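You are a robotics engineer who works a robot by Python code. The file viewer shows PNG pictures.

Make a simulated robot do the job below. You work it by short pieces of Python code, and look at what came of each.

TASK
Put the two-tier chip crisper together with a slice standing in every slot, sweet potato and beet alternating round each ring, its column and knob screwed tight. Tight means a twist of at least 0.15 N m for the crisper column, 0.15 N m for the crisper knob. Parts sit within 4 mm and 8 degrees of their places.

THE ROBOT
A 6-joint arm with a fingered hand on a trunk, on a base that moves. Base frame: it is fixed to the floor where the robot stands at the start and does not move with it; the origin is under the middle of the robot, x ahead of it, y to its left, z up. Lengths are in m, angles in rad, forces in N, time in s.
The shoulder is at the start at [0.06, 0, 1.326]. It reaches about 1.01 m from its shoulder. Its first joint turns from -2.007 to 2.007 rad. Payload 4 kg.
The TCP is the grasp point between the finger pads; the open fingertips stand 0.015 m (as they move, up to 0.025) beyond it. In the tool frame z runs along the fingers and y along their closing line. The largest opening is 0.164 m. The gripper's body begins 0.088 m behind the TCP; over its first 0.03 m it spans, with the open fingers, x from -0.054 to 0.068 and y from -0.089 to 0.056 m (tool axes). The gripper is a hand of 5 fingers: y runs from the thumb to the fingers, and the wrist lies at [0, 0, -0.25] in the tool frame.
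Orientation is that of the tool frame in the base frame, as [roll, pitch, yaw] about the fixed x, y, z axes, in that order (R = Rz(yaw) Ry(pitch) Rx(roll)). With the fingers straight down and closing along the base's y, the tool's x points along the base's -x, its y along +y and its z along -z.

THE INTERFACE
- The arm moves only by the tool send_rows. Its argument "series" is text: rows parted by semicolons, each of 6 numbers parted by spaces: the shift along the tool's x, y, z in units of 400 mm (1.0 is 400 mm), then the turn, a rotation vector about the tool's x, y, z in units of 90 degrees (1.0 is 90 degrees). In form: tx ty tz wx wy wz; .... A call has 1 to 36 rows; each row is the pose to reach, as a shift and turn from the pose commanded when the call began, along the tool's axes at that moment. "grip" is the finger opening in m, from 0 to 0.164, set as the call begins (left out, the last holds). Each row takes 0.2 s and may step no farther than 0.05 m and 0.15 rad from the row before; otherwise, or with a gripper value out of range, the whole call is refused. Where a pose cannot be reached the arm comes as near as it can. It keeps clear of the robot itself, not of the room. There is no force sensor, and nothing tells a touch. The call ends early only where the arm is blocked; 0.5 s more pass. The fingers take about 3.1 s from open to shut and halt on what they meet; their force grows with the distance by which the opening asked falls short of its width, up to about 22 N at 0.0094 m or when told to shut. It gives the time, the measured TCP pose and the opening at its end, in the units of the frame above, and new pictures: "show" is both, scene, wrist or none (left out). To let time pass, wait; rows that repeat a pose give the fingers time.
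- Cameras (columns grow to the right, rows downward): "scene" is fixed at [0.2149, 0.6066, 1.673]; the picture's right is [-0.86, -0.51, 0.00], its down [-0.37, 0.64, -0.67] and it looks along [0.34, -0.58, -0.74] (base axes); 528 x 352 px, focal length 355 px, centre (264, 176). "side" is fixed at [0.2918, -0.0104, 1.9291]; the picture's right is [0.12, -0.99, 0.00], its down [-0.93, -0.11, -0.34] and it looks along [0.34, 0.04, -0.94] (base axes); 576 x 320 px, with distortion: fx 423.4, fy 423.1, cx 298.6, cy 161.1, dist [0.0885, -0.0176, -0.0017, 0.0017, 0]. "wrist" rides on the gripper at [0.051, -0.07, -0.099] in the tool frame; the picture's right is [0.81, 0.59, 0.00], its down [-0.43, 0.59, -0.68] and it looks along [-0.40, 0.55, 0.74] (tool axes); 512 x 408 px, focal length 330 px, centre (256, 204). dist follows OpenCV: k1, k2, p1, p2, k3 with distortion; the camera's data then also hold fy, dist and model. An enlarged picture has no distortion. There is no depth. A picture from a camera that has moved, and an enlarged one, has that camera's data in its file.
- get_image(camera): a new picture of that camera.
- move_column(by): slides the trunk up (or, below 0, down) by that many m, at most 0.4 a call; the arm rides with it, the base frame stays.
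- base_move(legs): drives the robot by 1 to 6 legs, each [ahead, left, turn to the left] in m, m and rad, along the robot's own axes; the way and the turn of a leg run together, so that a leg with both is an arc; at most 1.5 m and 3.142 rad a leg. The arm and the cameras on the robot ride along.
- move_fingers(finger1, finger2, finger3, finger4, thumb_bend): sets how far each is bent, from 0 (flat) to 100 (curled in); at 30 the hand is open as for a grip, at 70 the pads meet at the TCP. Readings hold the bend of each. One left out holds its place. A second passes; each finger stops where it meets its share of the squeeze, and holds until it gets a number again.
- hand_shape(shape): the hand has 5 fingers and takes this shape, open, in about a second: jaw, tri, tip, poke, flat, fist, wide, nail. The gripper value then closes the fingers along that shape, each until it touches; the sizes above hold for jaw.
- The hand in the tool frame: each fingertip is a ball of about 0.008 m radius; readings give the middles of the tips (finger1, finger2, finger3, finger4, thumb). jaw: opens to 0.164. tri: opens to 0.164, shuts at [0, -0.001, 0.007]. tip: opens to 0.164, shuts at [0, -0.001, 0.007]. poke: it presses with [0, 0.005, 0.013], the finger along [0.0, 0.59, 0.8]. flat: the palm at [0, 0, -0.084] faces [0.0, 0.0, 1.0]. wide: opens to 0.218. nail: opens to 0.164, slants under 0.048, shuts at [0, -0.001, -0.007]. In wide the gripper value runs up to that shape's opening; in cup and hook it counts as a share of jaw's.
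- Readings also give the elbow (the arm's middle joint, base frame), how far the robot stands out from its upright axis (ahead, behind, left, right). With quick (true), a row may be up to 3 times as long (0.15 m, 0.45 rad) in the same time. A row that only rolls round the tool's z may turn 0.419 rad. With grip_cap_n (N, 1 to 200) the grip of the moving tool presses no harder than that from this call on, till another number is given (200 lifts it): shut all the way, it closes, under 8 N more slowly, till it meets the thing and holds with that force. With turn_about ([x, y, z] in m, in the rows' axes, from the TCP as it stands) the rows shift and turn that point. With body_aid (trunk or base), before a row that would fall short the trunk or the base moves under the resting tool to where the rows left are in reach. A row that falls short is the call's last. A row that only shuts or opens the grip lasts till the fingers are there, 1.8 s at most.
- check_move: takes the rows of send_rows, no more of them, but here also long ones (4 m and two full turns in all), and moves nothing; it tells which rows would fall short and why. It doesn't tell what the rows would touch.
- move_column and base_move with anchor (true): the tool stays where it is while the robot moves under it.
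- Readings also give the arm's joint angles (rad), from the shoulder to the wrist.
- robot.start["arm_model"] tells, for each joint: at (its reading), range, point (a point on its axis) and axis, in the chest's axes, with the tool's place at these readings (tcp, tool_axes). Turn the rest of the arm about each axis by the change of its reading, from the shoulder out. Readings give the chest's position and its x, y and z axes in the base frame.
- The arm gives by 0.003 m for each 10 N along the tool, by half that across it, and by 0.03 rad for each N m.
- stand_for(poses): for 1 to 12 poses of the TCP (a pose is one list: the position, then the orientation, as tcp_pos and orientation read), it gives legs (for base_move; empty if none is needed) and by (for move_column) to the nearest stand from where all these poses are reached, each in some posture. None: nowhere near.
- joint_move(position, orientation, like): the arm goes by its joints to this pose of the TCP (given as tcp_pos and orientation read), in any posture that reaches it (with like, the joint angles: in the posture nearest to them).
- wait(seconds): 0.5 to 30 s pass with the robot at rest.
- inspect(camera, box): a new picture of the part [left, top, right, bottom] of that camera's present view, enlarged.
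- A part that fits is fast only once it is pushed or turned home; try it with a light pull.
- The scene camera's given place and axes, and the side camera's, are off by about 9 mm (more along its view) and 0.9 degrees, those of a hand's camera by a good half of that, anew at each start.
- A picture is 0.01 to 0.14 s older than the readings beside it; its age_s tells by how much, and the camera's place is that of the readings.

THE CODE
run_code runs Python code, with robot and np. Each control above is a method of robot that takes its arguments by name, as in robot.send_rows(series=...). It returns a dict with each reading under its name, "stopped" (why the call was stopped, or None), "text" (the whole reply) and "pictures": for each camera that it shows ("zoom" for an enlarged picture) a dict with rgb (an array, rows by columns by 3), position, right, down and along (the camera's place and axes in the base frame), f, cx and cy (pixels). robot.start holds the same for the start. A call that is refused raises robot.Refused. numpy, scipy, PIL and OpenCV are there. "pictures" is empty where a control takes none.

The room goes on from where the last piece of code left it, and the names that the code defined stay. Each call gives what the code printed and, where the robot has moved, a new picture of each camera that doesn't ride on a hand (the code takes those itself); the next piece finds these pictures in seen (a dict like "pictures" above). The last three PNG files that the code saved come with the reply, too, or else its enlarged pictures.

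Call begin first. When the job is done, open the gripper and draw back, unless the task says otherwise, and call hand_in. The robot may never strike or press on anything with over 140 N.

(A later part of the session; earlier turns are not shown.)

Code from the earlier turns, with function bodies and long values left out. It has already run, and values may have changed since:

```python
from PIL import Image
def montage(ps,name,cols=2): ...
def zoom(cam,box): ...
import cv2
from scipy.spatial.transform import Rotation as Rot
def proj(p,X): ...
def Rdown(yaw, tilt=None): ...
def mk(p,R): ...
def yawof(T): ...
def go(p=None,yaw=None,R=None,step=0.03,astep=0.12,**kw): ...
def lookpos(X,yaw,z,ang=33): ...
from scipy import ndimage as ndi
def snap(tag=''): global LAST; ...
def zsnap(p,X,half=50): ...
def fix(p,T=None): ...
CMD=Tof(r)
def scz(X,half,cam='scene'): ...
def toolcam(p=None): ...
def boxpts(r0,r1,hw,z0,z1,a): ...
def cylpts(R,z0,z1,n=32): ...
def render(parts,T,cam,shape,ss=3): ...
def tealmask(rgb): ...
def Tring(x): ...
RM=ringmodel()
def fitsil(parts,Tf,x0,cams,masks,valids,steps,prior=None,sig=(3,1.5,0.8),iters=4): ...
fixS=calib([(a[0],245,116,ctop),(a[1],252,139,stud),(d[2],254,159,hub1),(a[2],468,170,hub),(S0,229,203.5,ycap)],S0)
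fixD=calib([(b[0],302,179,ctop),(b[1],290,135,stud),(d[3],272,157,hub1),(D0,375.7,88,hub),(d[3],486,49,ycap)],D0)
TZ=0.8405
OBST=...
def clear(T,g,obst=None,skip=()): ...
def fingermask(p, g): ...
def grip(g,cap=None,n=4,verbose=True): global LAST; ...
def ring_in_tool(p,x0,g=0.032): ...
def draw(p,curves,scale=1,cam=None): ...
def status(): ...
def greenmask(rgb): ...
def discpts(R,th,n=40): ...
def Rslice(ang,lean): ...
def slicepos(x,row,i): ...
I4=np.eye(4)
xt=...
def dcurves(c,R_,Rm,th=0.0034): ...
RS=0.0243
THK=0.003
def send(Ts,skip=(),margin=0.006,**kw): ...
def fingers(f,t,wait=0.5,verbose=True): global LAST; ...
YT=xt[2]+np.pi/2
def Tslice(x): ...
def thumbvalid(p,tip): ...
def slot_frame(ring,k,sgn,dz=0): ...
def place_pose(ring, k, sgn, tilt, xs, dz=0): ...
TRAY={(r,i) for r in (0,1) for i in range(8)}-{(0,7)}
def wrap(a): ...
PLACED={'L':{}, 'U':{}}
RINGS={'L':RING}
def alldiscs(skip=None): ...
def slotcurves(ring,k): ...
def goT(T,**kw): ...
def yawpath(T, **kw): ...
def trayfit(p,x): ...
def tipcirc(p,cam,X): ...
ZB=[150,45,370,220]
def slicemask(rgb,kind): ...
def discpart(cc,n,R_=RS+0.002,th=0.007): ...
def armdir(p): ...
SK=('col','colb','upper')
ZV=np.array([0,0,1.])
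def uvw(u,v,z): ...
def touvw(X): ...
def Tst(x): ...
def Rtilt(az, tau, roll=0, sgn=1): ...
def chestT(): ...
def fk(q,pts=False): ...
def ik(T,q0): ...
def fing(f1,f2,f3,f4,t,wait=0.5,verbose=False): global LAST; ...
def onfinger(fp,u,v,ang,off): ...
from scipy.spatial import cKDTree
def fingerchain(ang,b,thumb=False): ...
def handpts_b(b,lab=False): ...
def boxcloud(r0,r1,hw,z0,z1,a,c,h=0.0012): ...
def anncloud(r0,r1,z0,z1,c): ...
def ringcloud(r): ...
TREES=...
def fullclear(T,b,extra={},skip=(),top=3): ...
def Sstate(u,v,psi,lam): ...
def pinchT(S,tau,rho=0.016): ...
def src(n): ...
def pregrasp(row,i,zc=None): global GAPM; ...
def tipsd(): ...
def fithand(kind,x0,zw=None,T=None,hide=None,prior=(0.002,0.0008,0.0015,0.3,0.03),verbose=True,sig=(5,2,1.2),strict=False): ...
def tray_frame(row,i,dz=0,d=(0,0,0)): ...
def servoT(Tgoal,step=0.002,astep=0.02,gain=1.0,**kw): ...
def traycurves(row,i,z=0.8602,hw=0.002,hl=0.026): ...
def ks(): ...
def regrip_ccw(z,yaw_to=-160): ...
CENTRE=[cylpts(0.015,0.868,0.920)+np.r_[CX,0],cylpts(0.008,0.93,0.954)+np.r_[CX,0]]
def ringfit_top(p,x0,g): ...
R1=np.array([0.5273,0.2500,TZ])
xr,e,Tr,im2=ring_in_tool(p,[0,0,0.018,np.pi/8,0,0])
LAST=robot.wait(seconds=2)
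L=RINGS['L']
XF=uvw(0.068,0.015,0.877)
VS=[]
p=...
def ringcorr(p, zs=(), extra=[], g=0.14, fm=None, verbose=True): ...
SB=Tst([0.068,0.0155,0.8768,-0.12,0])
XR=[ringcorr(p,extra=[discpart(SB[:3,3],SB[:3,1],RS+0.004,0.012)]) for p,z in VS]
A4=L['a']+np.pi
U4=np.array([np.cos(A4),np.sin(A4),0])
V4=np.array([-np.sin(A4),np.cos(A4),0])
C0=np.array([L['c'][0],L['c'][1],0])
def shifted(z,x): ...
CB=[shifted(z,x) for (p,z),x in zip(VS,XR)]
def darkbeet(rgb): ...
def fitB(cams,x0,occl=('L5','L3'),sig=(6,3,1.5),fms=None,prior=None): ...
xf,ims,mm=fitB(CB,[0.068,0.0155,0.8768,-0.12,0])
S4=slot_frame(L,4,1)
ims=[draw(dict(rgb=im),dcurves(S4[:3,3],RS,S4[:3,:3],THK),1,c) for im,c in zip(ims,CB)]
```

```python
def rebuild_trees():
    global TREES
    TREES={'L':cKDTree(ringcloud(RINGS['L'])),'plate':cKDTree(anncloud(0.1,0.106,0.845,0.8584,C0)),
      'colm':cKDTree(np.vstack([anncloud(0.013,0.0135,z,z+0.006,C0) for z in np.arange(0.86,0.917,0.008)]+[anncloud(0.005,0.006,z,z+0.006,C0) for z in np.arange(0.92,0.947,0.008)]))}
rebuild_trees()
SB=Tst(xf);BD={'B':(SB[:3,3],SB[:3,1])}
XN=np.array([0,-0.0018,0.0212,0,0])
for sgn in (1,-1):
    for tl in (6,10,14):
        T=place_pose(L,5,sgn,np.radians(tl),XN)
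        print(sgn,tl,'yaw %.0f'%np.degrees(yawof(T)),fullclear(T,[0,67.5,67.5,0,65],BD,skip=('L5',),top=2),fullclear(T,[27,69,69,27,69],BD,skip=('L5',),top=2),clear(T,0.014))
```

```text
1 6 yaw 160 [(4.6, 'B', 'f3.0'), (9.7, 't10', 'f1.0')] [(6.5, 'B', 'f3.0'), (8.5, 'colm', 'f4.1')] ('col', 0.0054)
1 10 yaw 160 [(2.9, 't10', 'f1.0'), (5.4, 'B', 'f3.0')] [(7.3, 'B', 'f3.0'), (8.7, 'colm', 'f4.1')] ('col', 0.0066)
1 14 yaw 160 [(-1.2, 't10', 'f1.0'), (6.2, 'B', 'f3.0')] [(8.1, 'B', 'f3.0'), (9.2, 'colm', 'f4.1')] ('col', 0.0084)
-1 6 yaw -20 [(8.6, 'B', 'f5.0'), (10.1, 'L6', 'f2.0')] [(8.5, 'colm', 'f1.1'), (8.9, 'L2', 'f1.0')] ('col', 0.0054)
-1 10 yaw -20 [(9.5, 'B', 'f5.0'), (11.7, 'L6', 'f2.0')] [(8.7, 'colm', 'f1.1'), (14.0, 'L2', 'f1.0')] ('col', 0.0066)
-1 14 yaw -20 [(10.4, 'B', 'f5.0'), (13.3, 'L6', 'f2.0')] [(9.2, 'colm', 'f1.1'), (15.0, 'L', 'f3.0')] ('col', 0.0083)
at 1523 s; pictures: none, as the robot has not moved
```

```python
def fit_world_disc(S,kind,hide_names=(),extra=[],R_=None,prior=(0.0004,0.0004,0.00005),boxes=[]):
    p=snap();z=zoom('wrist',ZB);z['T']=p['T'];c=fix(z);m=cv2.morphologyEx(slicemask(z['rgb'],kind),cv2.MORPH_CLOSE,np.ones((5,5)));sh=m.shape
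    v=thumbvalid(z,LAST['fingertips'][4])&(render([discpts(RS+0.005,0.014)],S,c,sh,1)>0.5)
    oc=[discpart(*alldiscs()[n]) for n in hide_names]+extra+boxes
    if oc: v&=render(oc,I4,c,sh,1)<0.5
    g=z['rgb'].astype(float);v&=~ndi.binary_dilation(ndi.binary_opening(tealmask(z['rgb'])&(g[...,1]>g[...,0]+15)&(g[...,2]>g[...,1]-15),iterations=2),iterations=3)
    d,e=fitsil([discpts(RS,THK)],lambda d:S@mk(d,np.eye(3)),[0,0,0],[c],[m],[v.astype(np.float32)],[3e-4]*3,prior=list(prior),sig=(5,2))
    Sw=S@mk(d,np.eye(3));Tt=np.linalg.inv(p['T'])@Sw
    print('disc off',np.round(d*1e3,1),'centre in tool',np.round(Tt[:3,3]*1e3,1),'e %.0f'%e)
    return p,Sw,Tt,draw(z,dcurves(Sw[:3,3],RS,Sw[:3,:3],THK)),(255*(0.7*m+0.3)*v).astype(np.uint8)[...,None].repeat(3,2)
TG=place_pose(L,5,-1,np.radians(10),XN)
for dz in (0.06,0.04,0.02,0.01):
    T=TG.copy();T[2,3]+=dz;print(dz,fullclear(T,[0,67.5,67.5,0,65],BD,top=2))
U=TG.copy();U[2,3]=1.03;go([CMD[0,3],CMD[1,3],1.04],verbose=False);yawpath(U,verbose=False)
fingers(67.5,65,3.5,False);fingers(67.5,65,1.0);GAPM=0.014
U[2,3]=TG[2,3]+0.04;goT(U,step=0.015,skip=('col',),verbose=False)
U[2,3]=TG[2,3]+0.016;goT(U,step=0.006,skip=('col',),verbose=False)
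S5=slot_frame(L,5,-1);BP=[discpart(SB[:3,3],SB[:3,1],RS+0.002,0.006)]
bx5=[boxpts(0.0399,0.0918,0.0051,0,0.0185,L['a']+5*np.pi/4)+L['c']]
p,Sw,Tt,im,m_=fit_world_disc(S5,1,extra=BP,boxes=bx5);print('want',(np.linalg.inv(CMD)@S5)[:3,3]*1e3)
montage([im,m_,scz(S5[:3,3],40)],'a.png',3)
```

```text
0.06 [(42.0, 'L5', 'f3.0'), (48.7, 'colm', 'f2.0')]
0.04 [(23.1, 'L5', 'f3.0'), (37.1, 'B', 'f5.0')]
0.02 [(7.0, 'L5', 'f3.0'), (20.3, 'B', 'f5.0')]
0.01 [(3.4, 'L5', 'f3.0'), (13.7, 'B', 'f5.0')]
tips [[0.008, 0.0116, 0.0063], [-0.0095, 0.0119, 0.0077], [0.0002, -0.0186, 0.007]] [0.0, 67.0, 66.0, 0.0, 65.0]
disc off [ 0.4  1.  -0. ] centre in tool [-2.1 -0.8 35.8] e 15
want [-2.7784 -1.8    36.9569]
at 1536 s; pictures: scene, side, a.png
```

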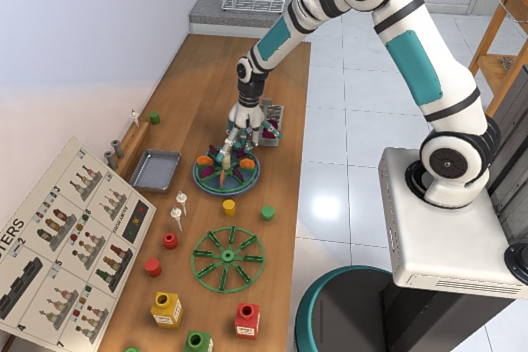

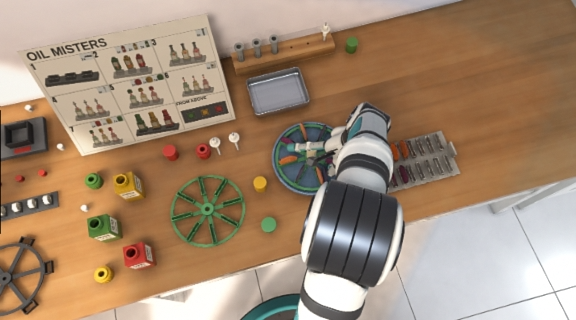

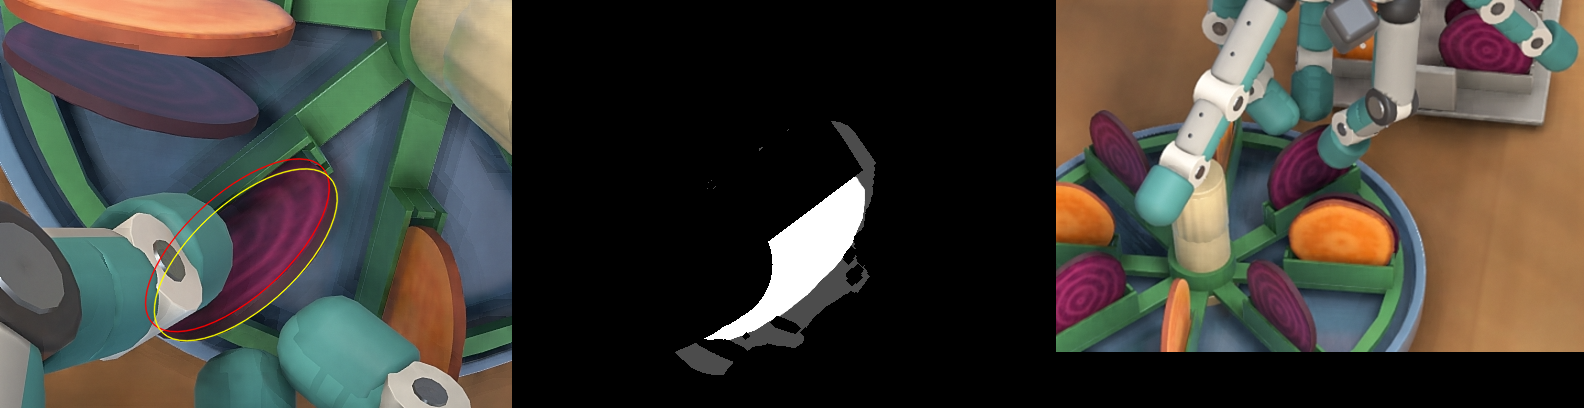

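```python
go(CMD[:3,3]+CMD[:3,:3]@np.array([0.0006,0.001,0])+[0,0,-0.002],skip=('col',),verbose=False)
go(CMD[:3,3]+[0,0,-0.0128],step=0.003,skip=('col',),verbose=False)
p,Sw,Tt,im,m_=fit_world_disc(S5,1,extra=BP,boxes=bx5)
assert abs(Tt[1,3]+0.0018)<0.002 and abs(Tt[2,3]-0.0212)<0.002
fingers(67.5,67.5,0.5,False)
grip(0.0,4,n=10,verbose=False);LAST=robot.wait(seconds=1);print(tipsd(),LAST['bend'])
del PLACED['L'][5]
go(CMD[:3,3]+[0,0,0.018],step=0.002,skip=('col',),verbose=False);LAST=robot.wait(seconds=2)
xh,cov,im2,m2=fithand(1,[Tt[0,3],-0.002,Tt[2,3],0.07,0])
montage([im,im2,m2],'a.png',3)
```

```text
disc off [ 1.8 -0.3 -0. ] centre in tool [-0.1 -1.4 20.7] e 48
dy 16.5 dz 0.9 mid 0.2 [13.0, 69.0, 68.0, 20.0, 70.0]
hand: x -0.1 ypinch -0.7 z 19.6 lean 0.4 yaw 0.1 | bottom y -1.0 | cover 1.00 e 90 | dy 16.5 dz 0.9 mid 0.2
at 1549 s; pictures: scene, side, a.png
```

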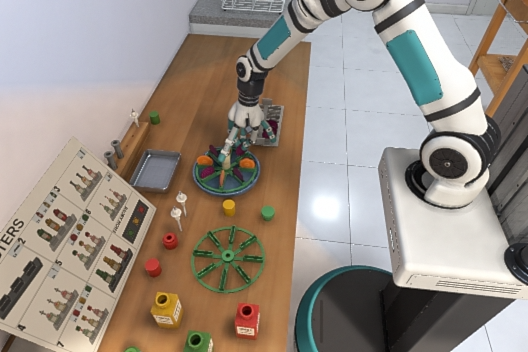

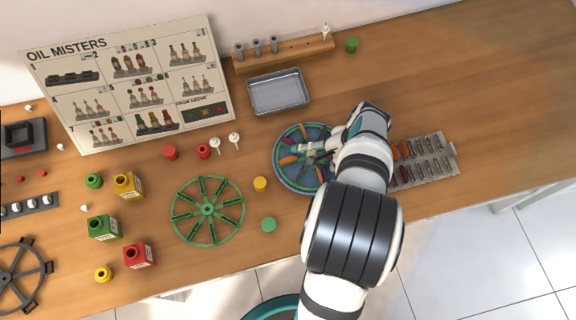

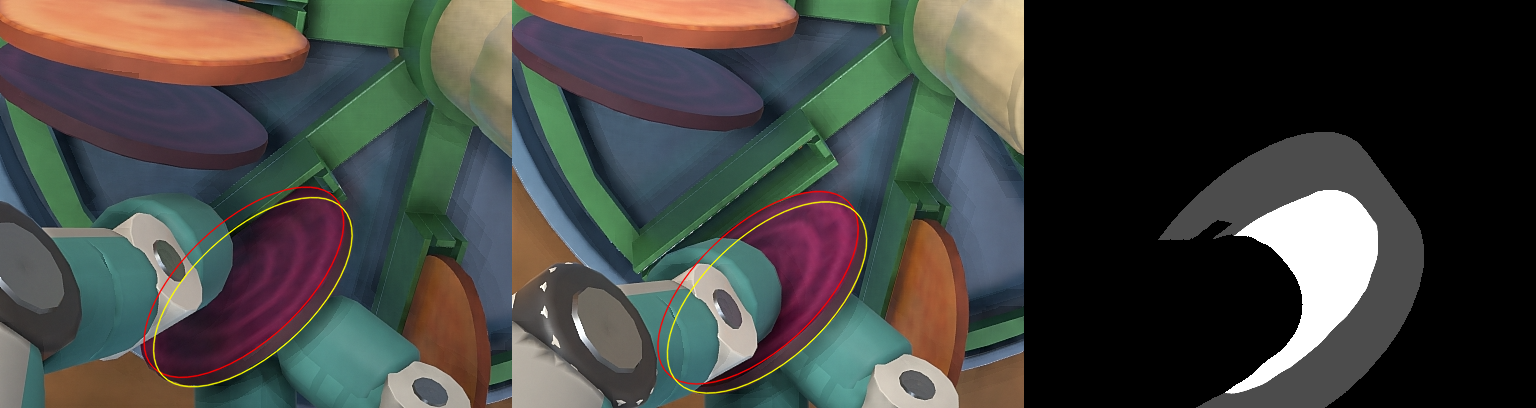

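```python
def slowpath(T,step=0.014,ystep=0.07,**kw):
    r0=wrap(yawof(CMD)-armdir(CMD[:3,3]));r1=wrap(yawof(T)-armdir(T[:3,3]))
    dy=(r1+armdir(T[:3,3]))-(r0+armdir(CMD[:3,3]))
    Rend=Rot.from_euler('z',-dy).as_matrix()@T[:3,:3];rv=Rot.from_matrix(Rend@CMD[:3,:3].T).as_rotvec()
    n=int(max(2,np.ceil(1.3*max(abs(dy)/ystep,np.linalg.norm(T[:3,3]-CMD[:3,3])/step,np.linalg.norm(rv)/0.04))))
    w=np.minimum(1,np.minimum(np.arange(n)+0.5,n-np.arange(n)-0.5)/(0.23*n));ss=np.cumsum(w)/w.sum()
    Ts=[mk(CMD[:3,3]+(T[:3,3]-CMD[:3,3])*s,Rot.from_euler('z',dy*s).as_matrix()@Rot.from_rotvec(rv*s).as_matrix()@CMD[:3,:3]) for s in ss]
    kw.setdefault('verbose',False);return send(Ts,**kw)
U=CMD.copy();U[2,3]=1.0;slowpath(U,step=0.01,skip=('col',))
xh,cov,im0,m2=fithand(1,xh)
TT=tray_frame(1,3,0.02)@np.linalg.inv(Tslice(xh));U=TT.copy();U[2,3]=1.0
slowpath(U)
xh,cov,im1,m2=fithand(1,xh,strict=40);assert cov>0.9
slowpath(tray_frame(1,3,0.02)@np.linalg.inv(Tslice(xh)),step=0.01)
p=snap();z=zoom('wrist',ZB);z['T']=p['T'];xh,cov,im2,m2=fithand(1,xh,z,p['T'],strict=40)
d,e=trayfit(p,xt);print('tray',d*1e3,e,'rel',(np.linalg.inv(tray_frame(1,3,0,d))@p['T']@Tslice(xh)@[0,0,RS,1])[:3]*1e3)
im3=draw(z,[c_+d for c_ in traycurves(1,3,0.8585,0.0051,0.025)+traycurves(1,4,0.8585,0.0051,0.025)])
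montage([im0,im1,im2,im3],'a.png',2)
```

```text
hand: x -0.2 ypinch -0.8 z 19.6 lean 0.6 yaw 0.1 | bottom y -1.1 | cover 1.00 e 72 | dy 16.5 dz 0.9 mid 0.2
hand: x -0.5 ypinch -0.8 z 19.6 lean 0.2 yaw 0.1 | bottom y -0.9 | cover 1.00 e 42 | dy 17.1 dz 0.8 mid -0.1
hand: x -0.3 ypinch -0.8 z 19.5 lean -0.1 yaw -0.2 | bottom y -0.7 | cover 1.00 e 27 | dy 17.1 dz 0.8 mid -0.1
tray [-0.0751 -0.0225 -0.1026] 81.33602142333984 rel [0.0956 1.7933 6.5467]
at 1564 s; pictures: scene, side, a.png
```

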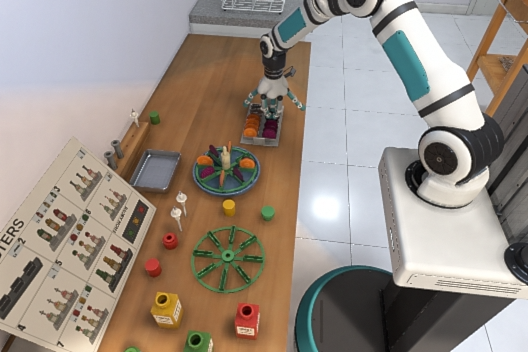

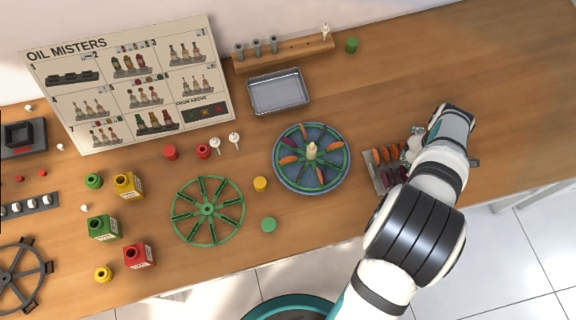

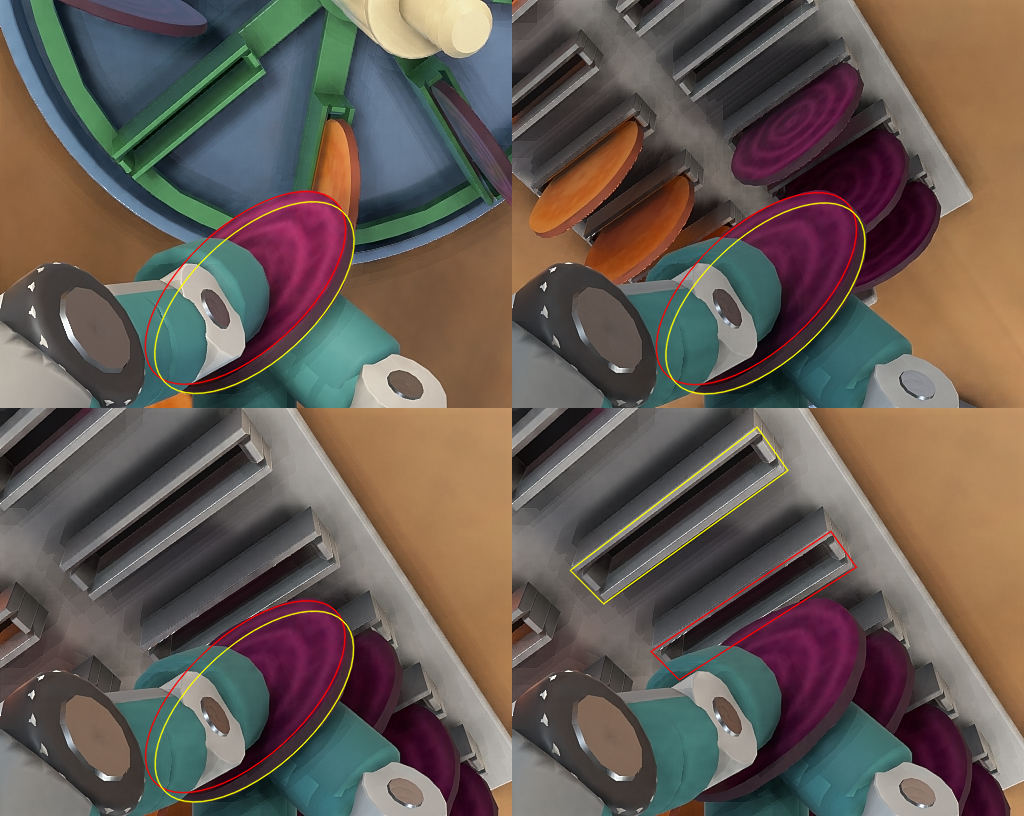

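```python
def trayrel(row,i,xh):
    p=snap();d,e=trayfit(p,xt);r=(np.linalg.inv(tray_frame(row,i,0,d))@p['T']@Tslice(xh)@[0,0,RS,1])[:3];r[2]=RS-r[2]
    print('tray',np.round(d*1e3,1),'along/across/up',np.round(r*1e3,1));return p,r
RT_=Rdown(YT)
go(CMD[:3,3]+RT_@np.array([0,-0.0015,0.0035]),step=0.002,verbose=False)
p,r=trayrel(1,3,xh);ims=[]
go(CMD[:3,3]+RT_@np.array([-0.6*r[0],-0.6*r[1],0.001]),verbose=False)
for dz in (0.006,None):
    if dz is None: dz=r[2]-0.0003
    go(CMD[:3,3]+[0,0,-dz],step=0.0015,verbose=False);p,r=trayrel(1,3,xh)
    z=zoom('wrist',ZB);Tt=Tslice(xh);ims.append(draw(z,dcurves(Tt[:3,3],RS,Tt[:3,:3],THK),1,toolcam(z)))
montage(ims,'a.png',2)
```

```text
tray [0.2 0.8 0.1] along/across/up [ 0.9 -0.2 15.8]
tray [ 0.5  0.3 -0. ] along/across/up [-0.6  0.5  7.4]
tray [0.1 0.3 0. ] along/across/up [-0.5  0.7  0.4]
at 1570 s; pictures: scene, side, a.png
```

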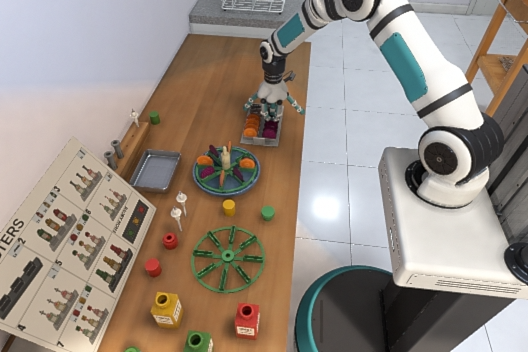

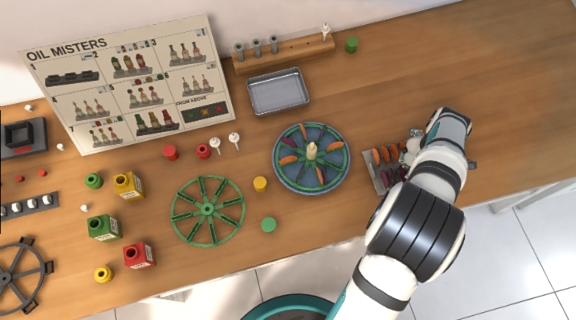

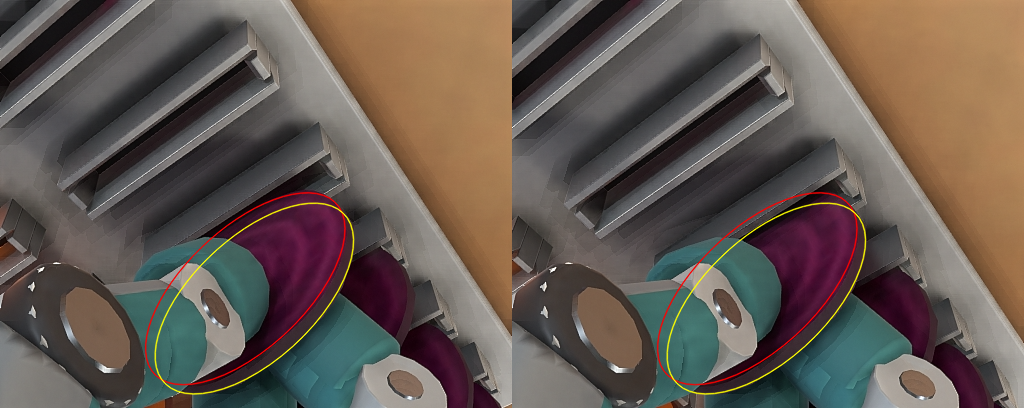

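```python
fingers(67.5,65.5,1.0);TRAY.add((1,3))
go(CMD[:3,3]+[0,0,0.025],step=0.005,verbose=False)
p=snap();d,e=trayfit(p,xt);print('tray',d*1e3,e);z=zoom('wrist',ZB);z['T']=p['T'];im0=draw(z,dcurves(slicepos(xt,1,3),RS,Rslice(xt[2],0),THK))
go([CMD[0,3],CMD[1,3],1.04],verbose=False)
fingers(67.5,65,2.0)
PSI=np.degrees(xf[3]);OB=uvw(0.0687,0.0163,0.8528)
UP=np.cos(xf[3])*U4+np.sin(xf[3])*V4;VP=np.cross(ZV,UP)
def loc(u,v,z): return OB+(u*UP+v*VP+z*ZV)*1e-3
def toloc(X): d=np.array(X)-OB;return np.round(np.array([d@UP,d@VP,d[2]])*1e3,1)
def Rroll(rho,tau=0): return pinchT(Sstate(0.0687,0.0163,PSI,rho),tau)[:3,:3]
TH=np.array([0,-0.0183,0.0063])
def thumbT(u,v,z,rho,tau=0,th=None): R=Rroll(rho,tau);return mk(loc(u,v,z)-R@(TH if th is None else th),R)
for rho in (30,35):
    for (v,z) in ((-5,80),(-5,65),(-5,57.5),(0,55),(3,55)):
        T=thumbT(0,v,z,rho,3);print(rho,v,z,'f2',toloc((T@[0.0085,0.012,0.007,1])[:3]),'f3',toloc((T@[-0.0085,0.012,0.007,1])[:3]),fullclear(T,[0,67.5,67.5,0,65],BD,top=4))
for lam in (20,23,26):
    for tau in (0,6,12):
        S=Sstate(0.067,0.0163,PSI,lam);T=pinchT(S,tau,0.014)
        print(lam,tau,fullclear(T,[0,68.5,68.5,0,66],top=2),fullclear(T,[25,69,69,25,69],top=3))
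print(ik(thumbT(0,-5,57,35,3),[0.4,0.7,0,1.9,0.5,0.6,1.0]),np.degrees(yawof(thumbT(0,-5,57,35,3))))
Image.fromarray(im0).save('a.png')
```

```text
tips [[0.009, 0.012, 0.0053], [-0.0093, 0.012, 0.0079], [-0.0005, -0.0177, 0.0068]] [20.0, 67.0, 66.0, 10.0, 65.0]
tray [-0.3207  0.2221 -0.0322] 12.804450035095215
tips [[0.009, 0.012, 0.0053], [-0.0093, 0.012, 0.0079], [-0.0005, -0.0177, 0.0068]] [1.0, 67.0, 66.0, 3.0, 65.0]
30 -5 80 f2 [-8.5 21.1 64.6] f3 [ 8.5 20.7 63.9] [(16.0, 'L4', 'f5.0'), (16.7, 'B', 'f3.0'), (35.3, 'L', 'f2.0'), (35.4, 'colm', 'f1.0')]
30 -5 65 f2 [-8.5 21.1 49.6] f3 [ 8.5 20.7 48.9] [(4.3, 'L4', 'f5.0'), (8.4, 'B', 'f5.0'), (21.2, 'L', 'f2.0'), (29.9, 'colm', 'f1.0')]
30 -5 57.5 f2 [-8.5 21.1 42.1] f3 [ 8.5 20.7 41.4] [(1.0, 'B', 'f5.0'), (2.3, 'L4', 'f5.0'), (14.2, 'L', 'f2.0'), (25.0, 'L7', 'f1.0')]
30 0 55 f2 [-8.5 26.1 39.6] f3 [ 8.5 25.7 38.9] [(-1.8, 'B', 'f5.0'), (6.8, 'L4', 'f5.0'), (10.8, 'L', 'f2.0'), (20.7, 'L7', 'f1.0')]
30 3 55 f2 [-8.5 29.1 39.6] f3 [ 8.5 28.7 38.9] [(-1.3, 'B', 'f5.0'), (9.8, 'L4', 'f5.0'), (10.2, 'L', 'f2.0'), (19.7, 'L7', 'f1.0')]
35 -5 80 f2 [-8.5 19.7 62.4] f3 [ 8.5 19.2 61.7] [(14.2, 'B', 'f3.0'), (15.9, 'L4', 'f5.0'), (33.4, 'L', 'f2.0'), (36.9, 'colm', 'f1.0')]
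35 -5 65 f2 [-8.5 19.7 47.4] f3 [ 8.5 19.2 46.7] [(4.3, 'L4', 'f5.0'), (8.3, 'B', 'f5.0'), (19.0, 'L', 'f2.0'), (31.1, 'L7', 'f1.0')]
35 -5 57.5 f2 [-8.5 19.7 39.9] f3 [ 8.5 19.2 39.2] [(1.0, 'B', 'f5.0'), (2.4, 'L4', 'f5.0'), (11.7, 'L', 'f2.0'), (24.2, 'L7', 'f1.0')]
35 0 55 f2 [-8.5 24.7 37.4] f3 [ 8.5 24.2 36.7] [(-1.9, 'B', 'f5.0'), (7.1, 'L4', 'f5.0'), (8.5, 'L', 'f2.0'), (20.1, 'L7', 'f1.0')]
35 3 55 f2 [-8.5 27.7 37.4] f3 [ 8.5 27.2 36.7] [(-1.4, 'B', 'f5.0'), (8.1, 'L', 'f2.0'), (10.1, 'L4', 'f5.0'), (19.4, 'L7', 'f1.0')]
20 0 [(-0.1, 'L4', 'f5.0'), (5.3, 'L', 'f2.0')] [(3.8, 'L4', 'f5.1'), (6.1, 'L', 'f2.0'), (6.7, 'L7', 'f1.0')]
20 6 [(-0.7, 'L4', 'f5.0'), (6.8, 'L', 'f2.0')] [(3.3, 'L4', 'f5.1'), (7.6, 'L', 'f2.0'), (7.6, 'colm', 'f1.0')]
20 12 [(-1.4, 'L4', 'f5.0'), (8.3, 'L', 'f2.0')] [(2.7, 'L4', 'f5.0'), (7.2, 'colm', 'f1.0'), (9.0, 'L', 'f2.0')]
23 0 [(3.0, 'L4', 'f5.0'), (3.5, 'L', 'f2.0')] [(4.2, 'L', 'f2.0'), (5.3, 'L7', 'f1.0'), (6.8, 'L4', 'f5.1')]
23 6 [(2.4, 'L4', 'f5.0'), (5.0, 'L', 'f2.0')] [(5.7, 'L', 'f2.0'), (6.2, 'L4', 'f5.1'), (9.3, 'L7', 'f1.0')]
23 12 [(1.7, 'L4', 'f5.0'), (6.4, 'L', 'f2.0')] [(5.6, 'L4', 'f5.1'), (7.0, 'L', 'f2.0'), (10.0, 'colm', 'f1.0')]
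26 0 [(1.6, 'L', 'f2.0'), (6.1, 'L4', 'f5.0')] [(2.3, 'L', 'f2.0'), (4.1, 'L7', 'f1.0'), (9.8, 'L4', 'f5.1')]
26 6 [(3.1, 'L', 'f2.0'), (5.5, 'L4', 'f5.0')] [(3.7, 'L', 'f2.0'), (8.3, 'L7', 'f1.0'), (9.3, 'L4', 'f5.1')]
26 12 [(4.4, 'L', 'f2.0'), (4.8, 'L4', 'f5.0')] [(5.0, 'L', 'f2.0'), (8.6, 'L4', 'f5.1'), (12.7, 'colm', 'f1.0')]
(array([0.7367, 0.855 , 0.    , 1.6407, 0.6173, 1.0608, 0.5752]), np.float64(8.844785804116614e-14), 0.35296150652589153) -74.5642990810748
at 1579 s; pictures: scene, side, a.png
```

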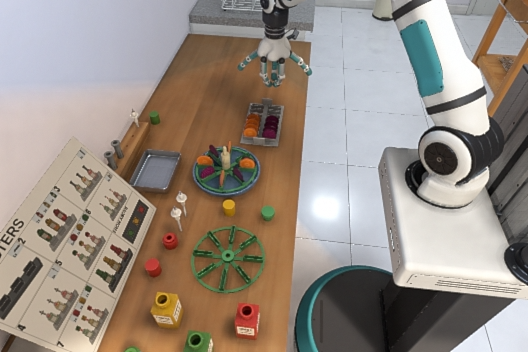

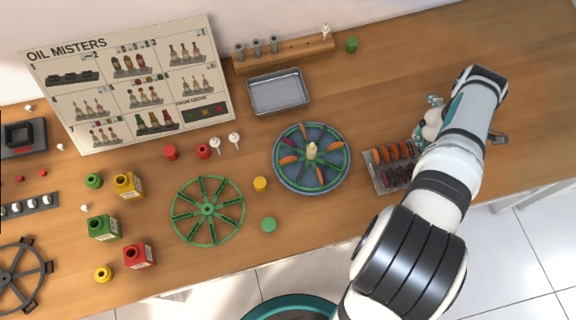

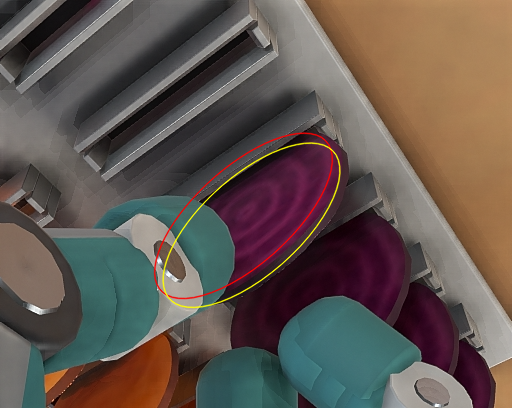

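```python
RHO,TAU=32,4
T1=thumbT(0,-5,68,RHO,TAU)
U=mk([T1[0,3],T1[1,3],1.04],Rdown(yawof(T1)));yawpath(U,verbose=False)
U=T1.copy();U[2,3]=1.02;goT(U,astep=0.06,skip=('col',))
for z_ in np.arange(1.02,T1[2,3],-0.02):
    U[2,3]=z_;assert fullclear(U,[0,67.5,67.5,0,65],BD)[0][0]>3
U[2,3]=T1[2,3]+0.02;goT(U,step=0.012,skip=('col',),verbose=False);goT(T1,step=0.004,skip=('col',))
def handmask(c,T,b,grow=0.002):
    P_=handpts_b(b)[:-2];X=P_[:,:3]@T[:3,:3].T+T[:3,3];m=np.zeros(c['rgb'].shape[:2],np.uint8)
    for Xw,r in zip(X,P_[:,3]):
        dz=(Xw-c['position'])@c['along']
        if dz<0.01: continue
        u,v=proj(c,Xw)[0];R_=c['f']*(r+grow)/dz
        cs_=dz/np.linalg.norm(Xw-c['position'])
        if abs(u)<5000 and abs(v)<5000: cv2.circle(m,(int(u),int(v)),int(R_/cs_),1,-1)
    return m==0
def catchview(xb,b=[0,67.5,67.5,0,65],fit=False):
    p=snap();z=zoom('wrist',[176,70,336,198]);z['T']=p['T'];S=Tst(xb)
    x=ringcorr(p,extra=[discpart(S[:3,3],S[:3,1],RS+0.004,0.016)],fm=handmask(fix(p),p['T'],b,0.004))
    cz=shifted(z,x);Tc=mk(L['c']-x[:3],np.eye(3))@p['T'];tips=np.array(LAST['fingertips'])
    W_=[(Tc@np.r_[t,1])[:3] for t in tips[[4,1,2]]];print('thumb',toloc(W_[0]),'f2',toloc(W_[1]),'f3',toloc(W_[2]),'| res',np.round((Tc[:3,3]-CMD[:3,3])*1e3,1))
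    s=scz(loc(0,5,42),16);cs=fixS(s)
    cv=dcurves(S[:3,3],RS,S[:3,:3],THK)
    return dict(p=p,cz=cz,Tc=Tc,W=W_,cs=cs,ims=[draw(cz,cv+[tipcirc(cz,cz,w) for w in W_],1,cz),draw(s,cv+[tipcirc(s,cs,w) for w in W_],1,cs),p['rgb']])
V=catchview(xf);montage(V['ims'],'a.png',3)
```

```text
at [ 0.6496 -0.0573  1.0188] yaw -74.6 res mm [-2.1 -0.7 -1.2] mrad [ 3.  -4.2  2.8] gap 0.0995 q [0.728, 0.597, 0.0, 1.719, 0.559, 1.155, 0.689]
at [ 0.6496 -0.0559  0.9167] yaw -74.6 res mm [-2.1  0.7  0.3] mrad [ 3.3 -1.1 -0.2] gap 0.0995 q [0.728, 0.792, 0.0, 1.7, 0.609, 1.009, 0.585]
ring [0.7038 0.0023 0.8596 0.4384] e 212
thumb [ 1.9 -5.  65.8] f2 [-7.5 21.3 51.8] f3 [ 9.5 19.3 49.6] | res [-1.4 -0.1 -1.5]
at 1593 s; pictures: scene, side, a.png
```

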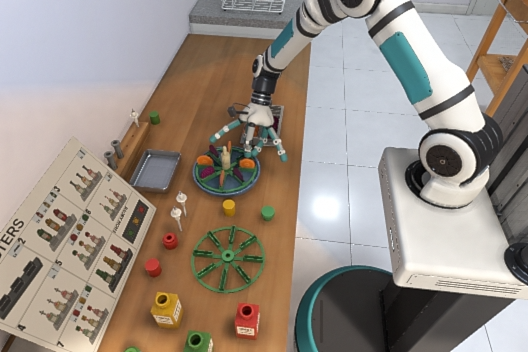

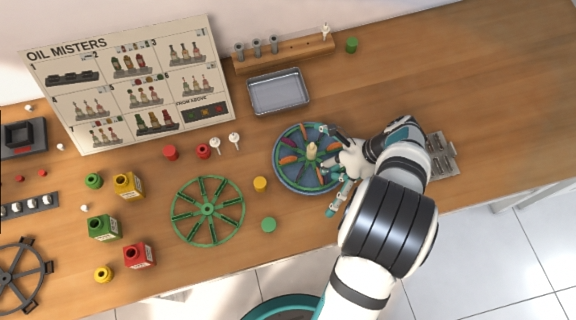

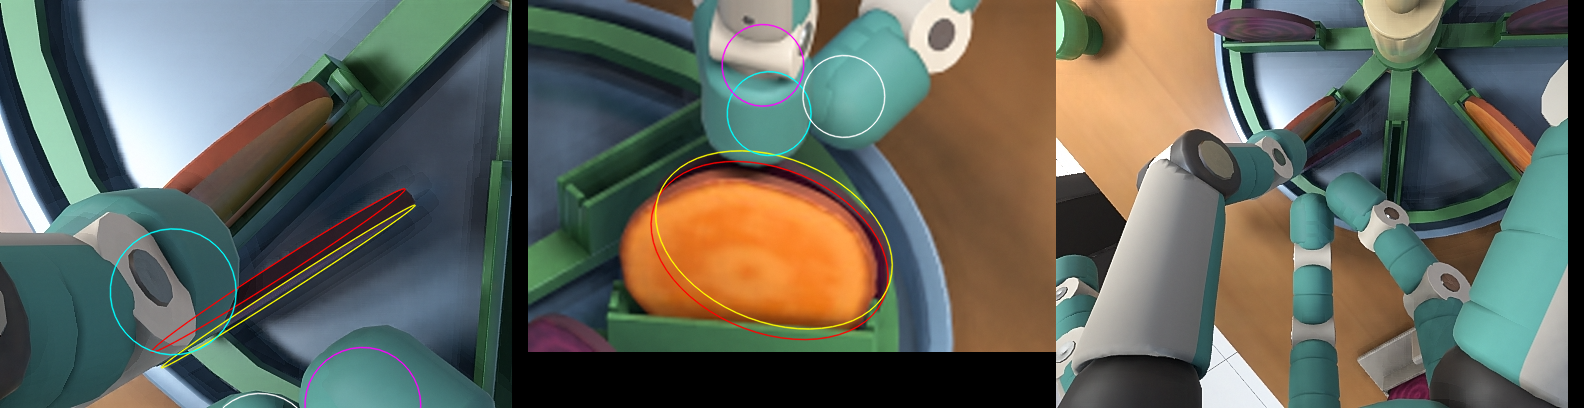

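```python
def mvl(du,dv,dz,step=0.001): go(CMD[:3,3]+(du*UP+dv*VP+dz*ZV)*1e-3,step=step,skip=('col',),verbose=False)
mvl(-1.6,0.7,-1,0.002);mvl(0,0,-6.5,0.0015)
V=catchview(xf);ims=V['ims'][:2]
mvl(0,1.5,-1.8,0.0006)
V=catchview(xf);ims+=V['ims'][:2]
montage(ims,'a.png',2)
```

```text
ring [0.7044 0.0009 0.8597 0.4357] e 356
thumb [-0.2 -4.7 58.1] f2 [-9.6 21.6 44.2] f3 [ 7.4 19.6 42. ] | res [-1.1  0.4 -1.6]
ring [0.7045 0.0009 0.8595 0.436 ] e 394
thumb [-0.3 -3.3 56.8] f2 [-9.7 23.  42.9] f3 [ 7.3 21.  40.6] | res [-1.   0.5 -1.2]
at 1596 s; pictures: scene, side, a.png
```

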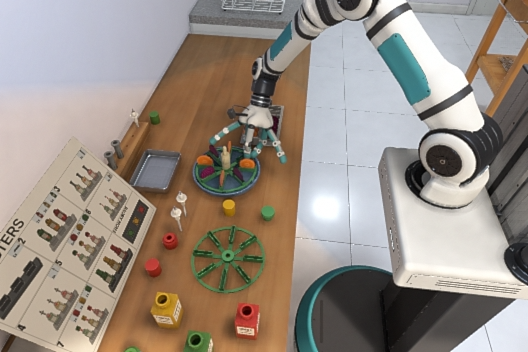

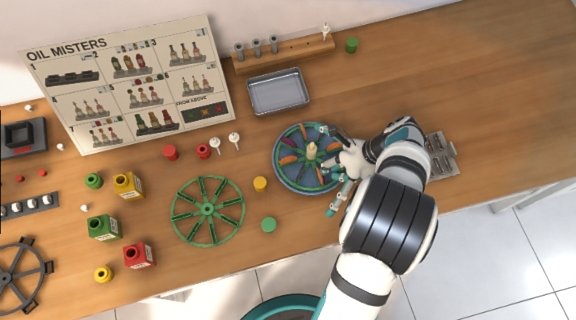

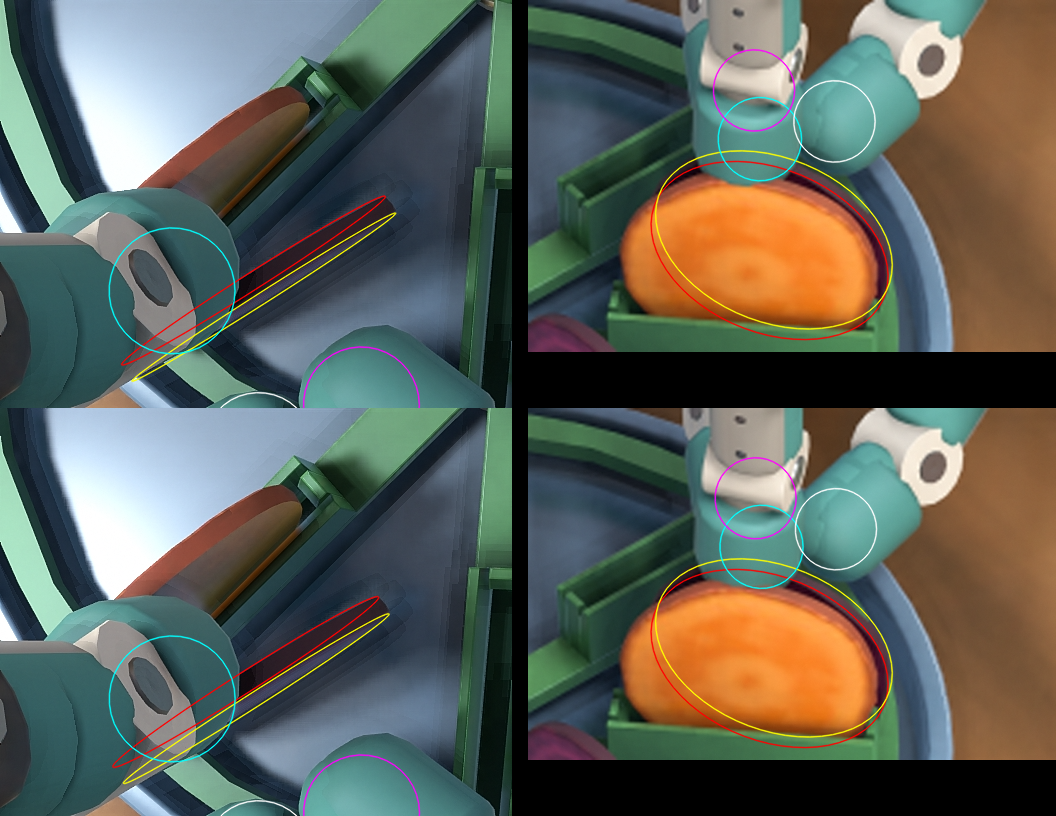

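```python
mvl(0,-2.8,0,0.001);mvl(0,0,-1.8,0.0006)
V=catchview(xf);ims=V['ims'][:2]
mvl(0,3.0,-0.2,0.0005)
V=catchview(xf);ims+=V['ims'][:2]
montage(ims,'a.png',2)
```

```text
ring [0.7037 0.0012 0.8595 0.4355] e 330
thumb [-0.  -5.7 54.7] f2 [-9.5 20.5 40.7] f3 [ 7.6 18.6 38.5] | res [-1.1  0.1 -1.5]
ring [0.7043 0.0008 0.8594 0.4357] e 402
thumb [ 0.8 -3.3 53.6] f2 [-8.6 23.  39.6] f3 [ 8.4 21.  37.4] | res [-2.1  0.4 -2.4]
at 1601 s; pictures: scene, side, a.png
```

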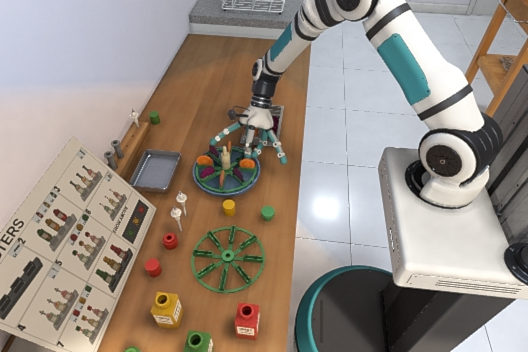

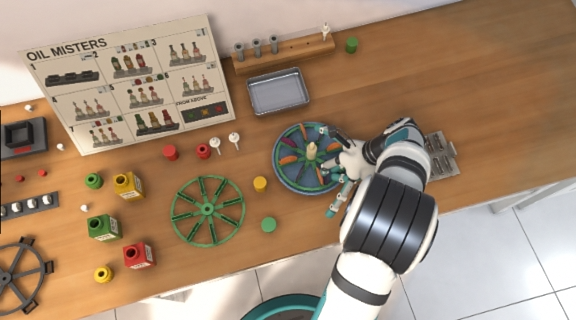

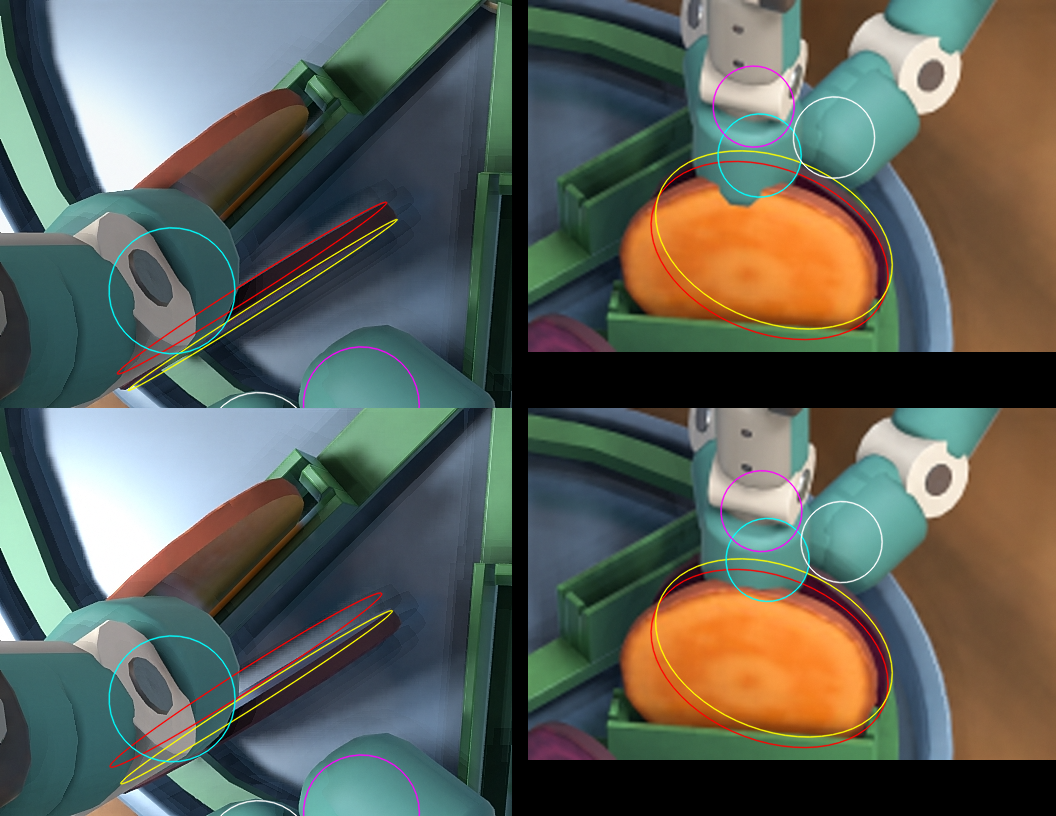

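```python
LAST=robot.wait(seconds=1.5)
V=catchview(xf)
def cand(V,xs_):
    out=[]
    for x in xs_:
        S=Tst(x);cv=dcurves(S[:3,3],RS,S[:3,:3],THK);out.append(draw(V['cz'],cv,1,V['cz']))
    return out
def xstate(u,v,psi,lam):
    S=Sstate(u,v,psi,lam);d=S[:3,3]-C0;return np.array([d@U4,d@V4,d[2],np.radians(psi),np.radians(lam)])
montage([V['cz']['rgb']]+cand(V,[xstate(0.0687,0.0163,PSI,l) for l in (7,14)])+[V['cs']['rgb'],scz(loc(0,5,42),24,'side')['rgb']],'a.png',3)
```

```text
ring [0.7043 0.0008 0.8594 0.4358] e 402
thumb [ 0.8 -3.3 53.6] f2 [-8.6 23.  39.6] f3 [ 8.4 21.  37.4] | res [-2.1  0.4 -2.4]
at 1603 s; pictures: scene, side, a.png
```

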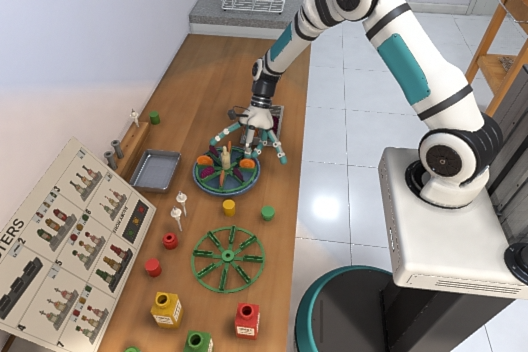

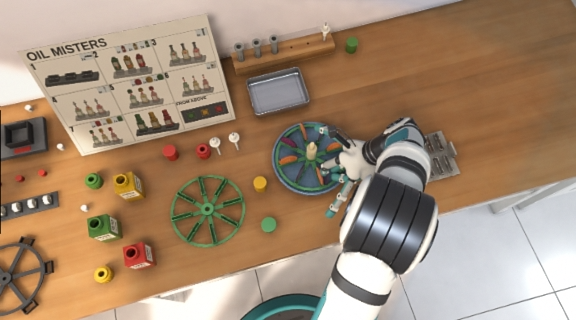

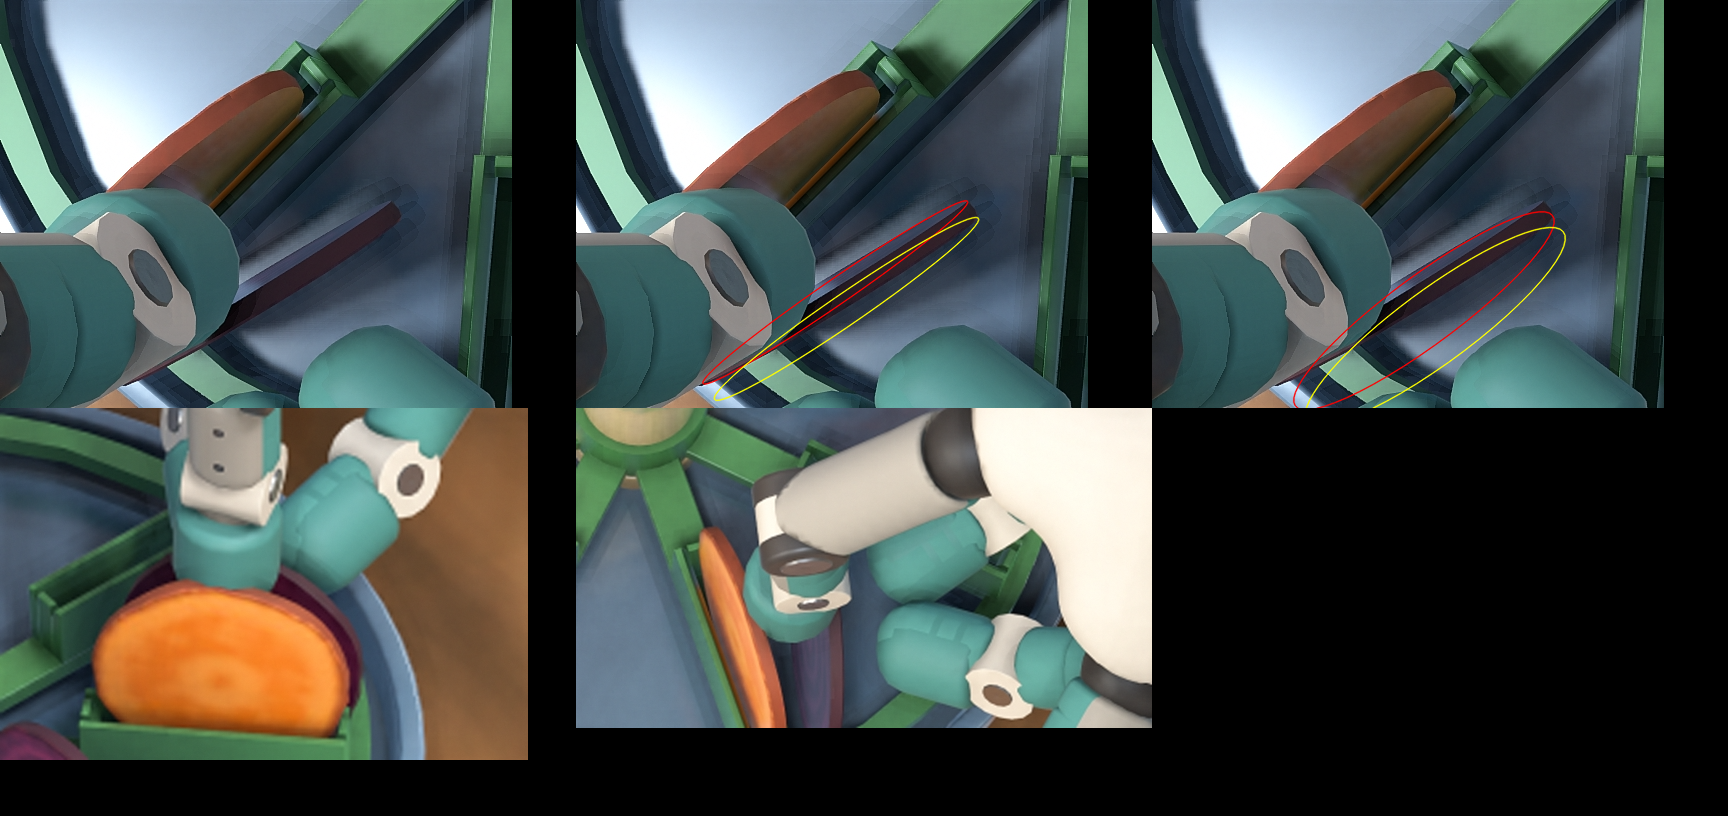

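```python
def fitB_now(V,xb,b):
    cz=V['cz'];s=scz(loc(0,5,38),24,'side');cd=fixD(s)
    hm=handmask(cz,V['Tc'],b,0.0035)&thumbvalid(dict(cz,rgb=cz['rgb']),LAST['fingertips'][4])
    return fitB([cz],xb,occl=(),fms=[hm],prior=[0.0004,0.002,0.0001,0.03,0.05]),s
fingers(67.5,66.5,1.0)
V=catchview(xf);ims=[V['cz']['rgb']]+cand(V,[xstate(0.068,0.0163,-12,l) for l in (10,16)])
s=scz(loc(0,5,42),24,'side')
montage(ims+[V['cs']['rgb'],s],'a.png',3)
```

```text
tips [[0.009, 0.012, 0.0053], [-0.0082, 0.0115, 0.007], [-0.0003, -0.0163, 0.0071]] [1.0, 67.0, 67.0, 3.0, 66.0]
ring [0.7043 0.0008 0.8594 0.4355] e 412
thumb [ 0.6 -2.3 52.6] f2 [-8.6 23.  39.6] f3 [ 8.4 21.  37.4] | res [-2.1  0.4 -2.4]
at 1605 s; pictures: scene, side, a.png
```

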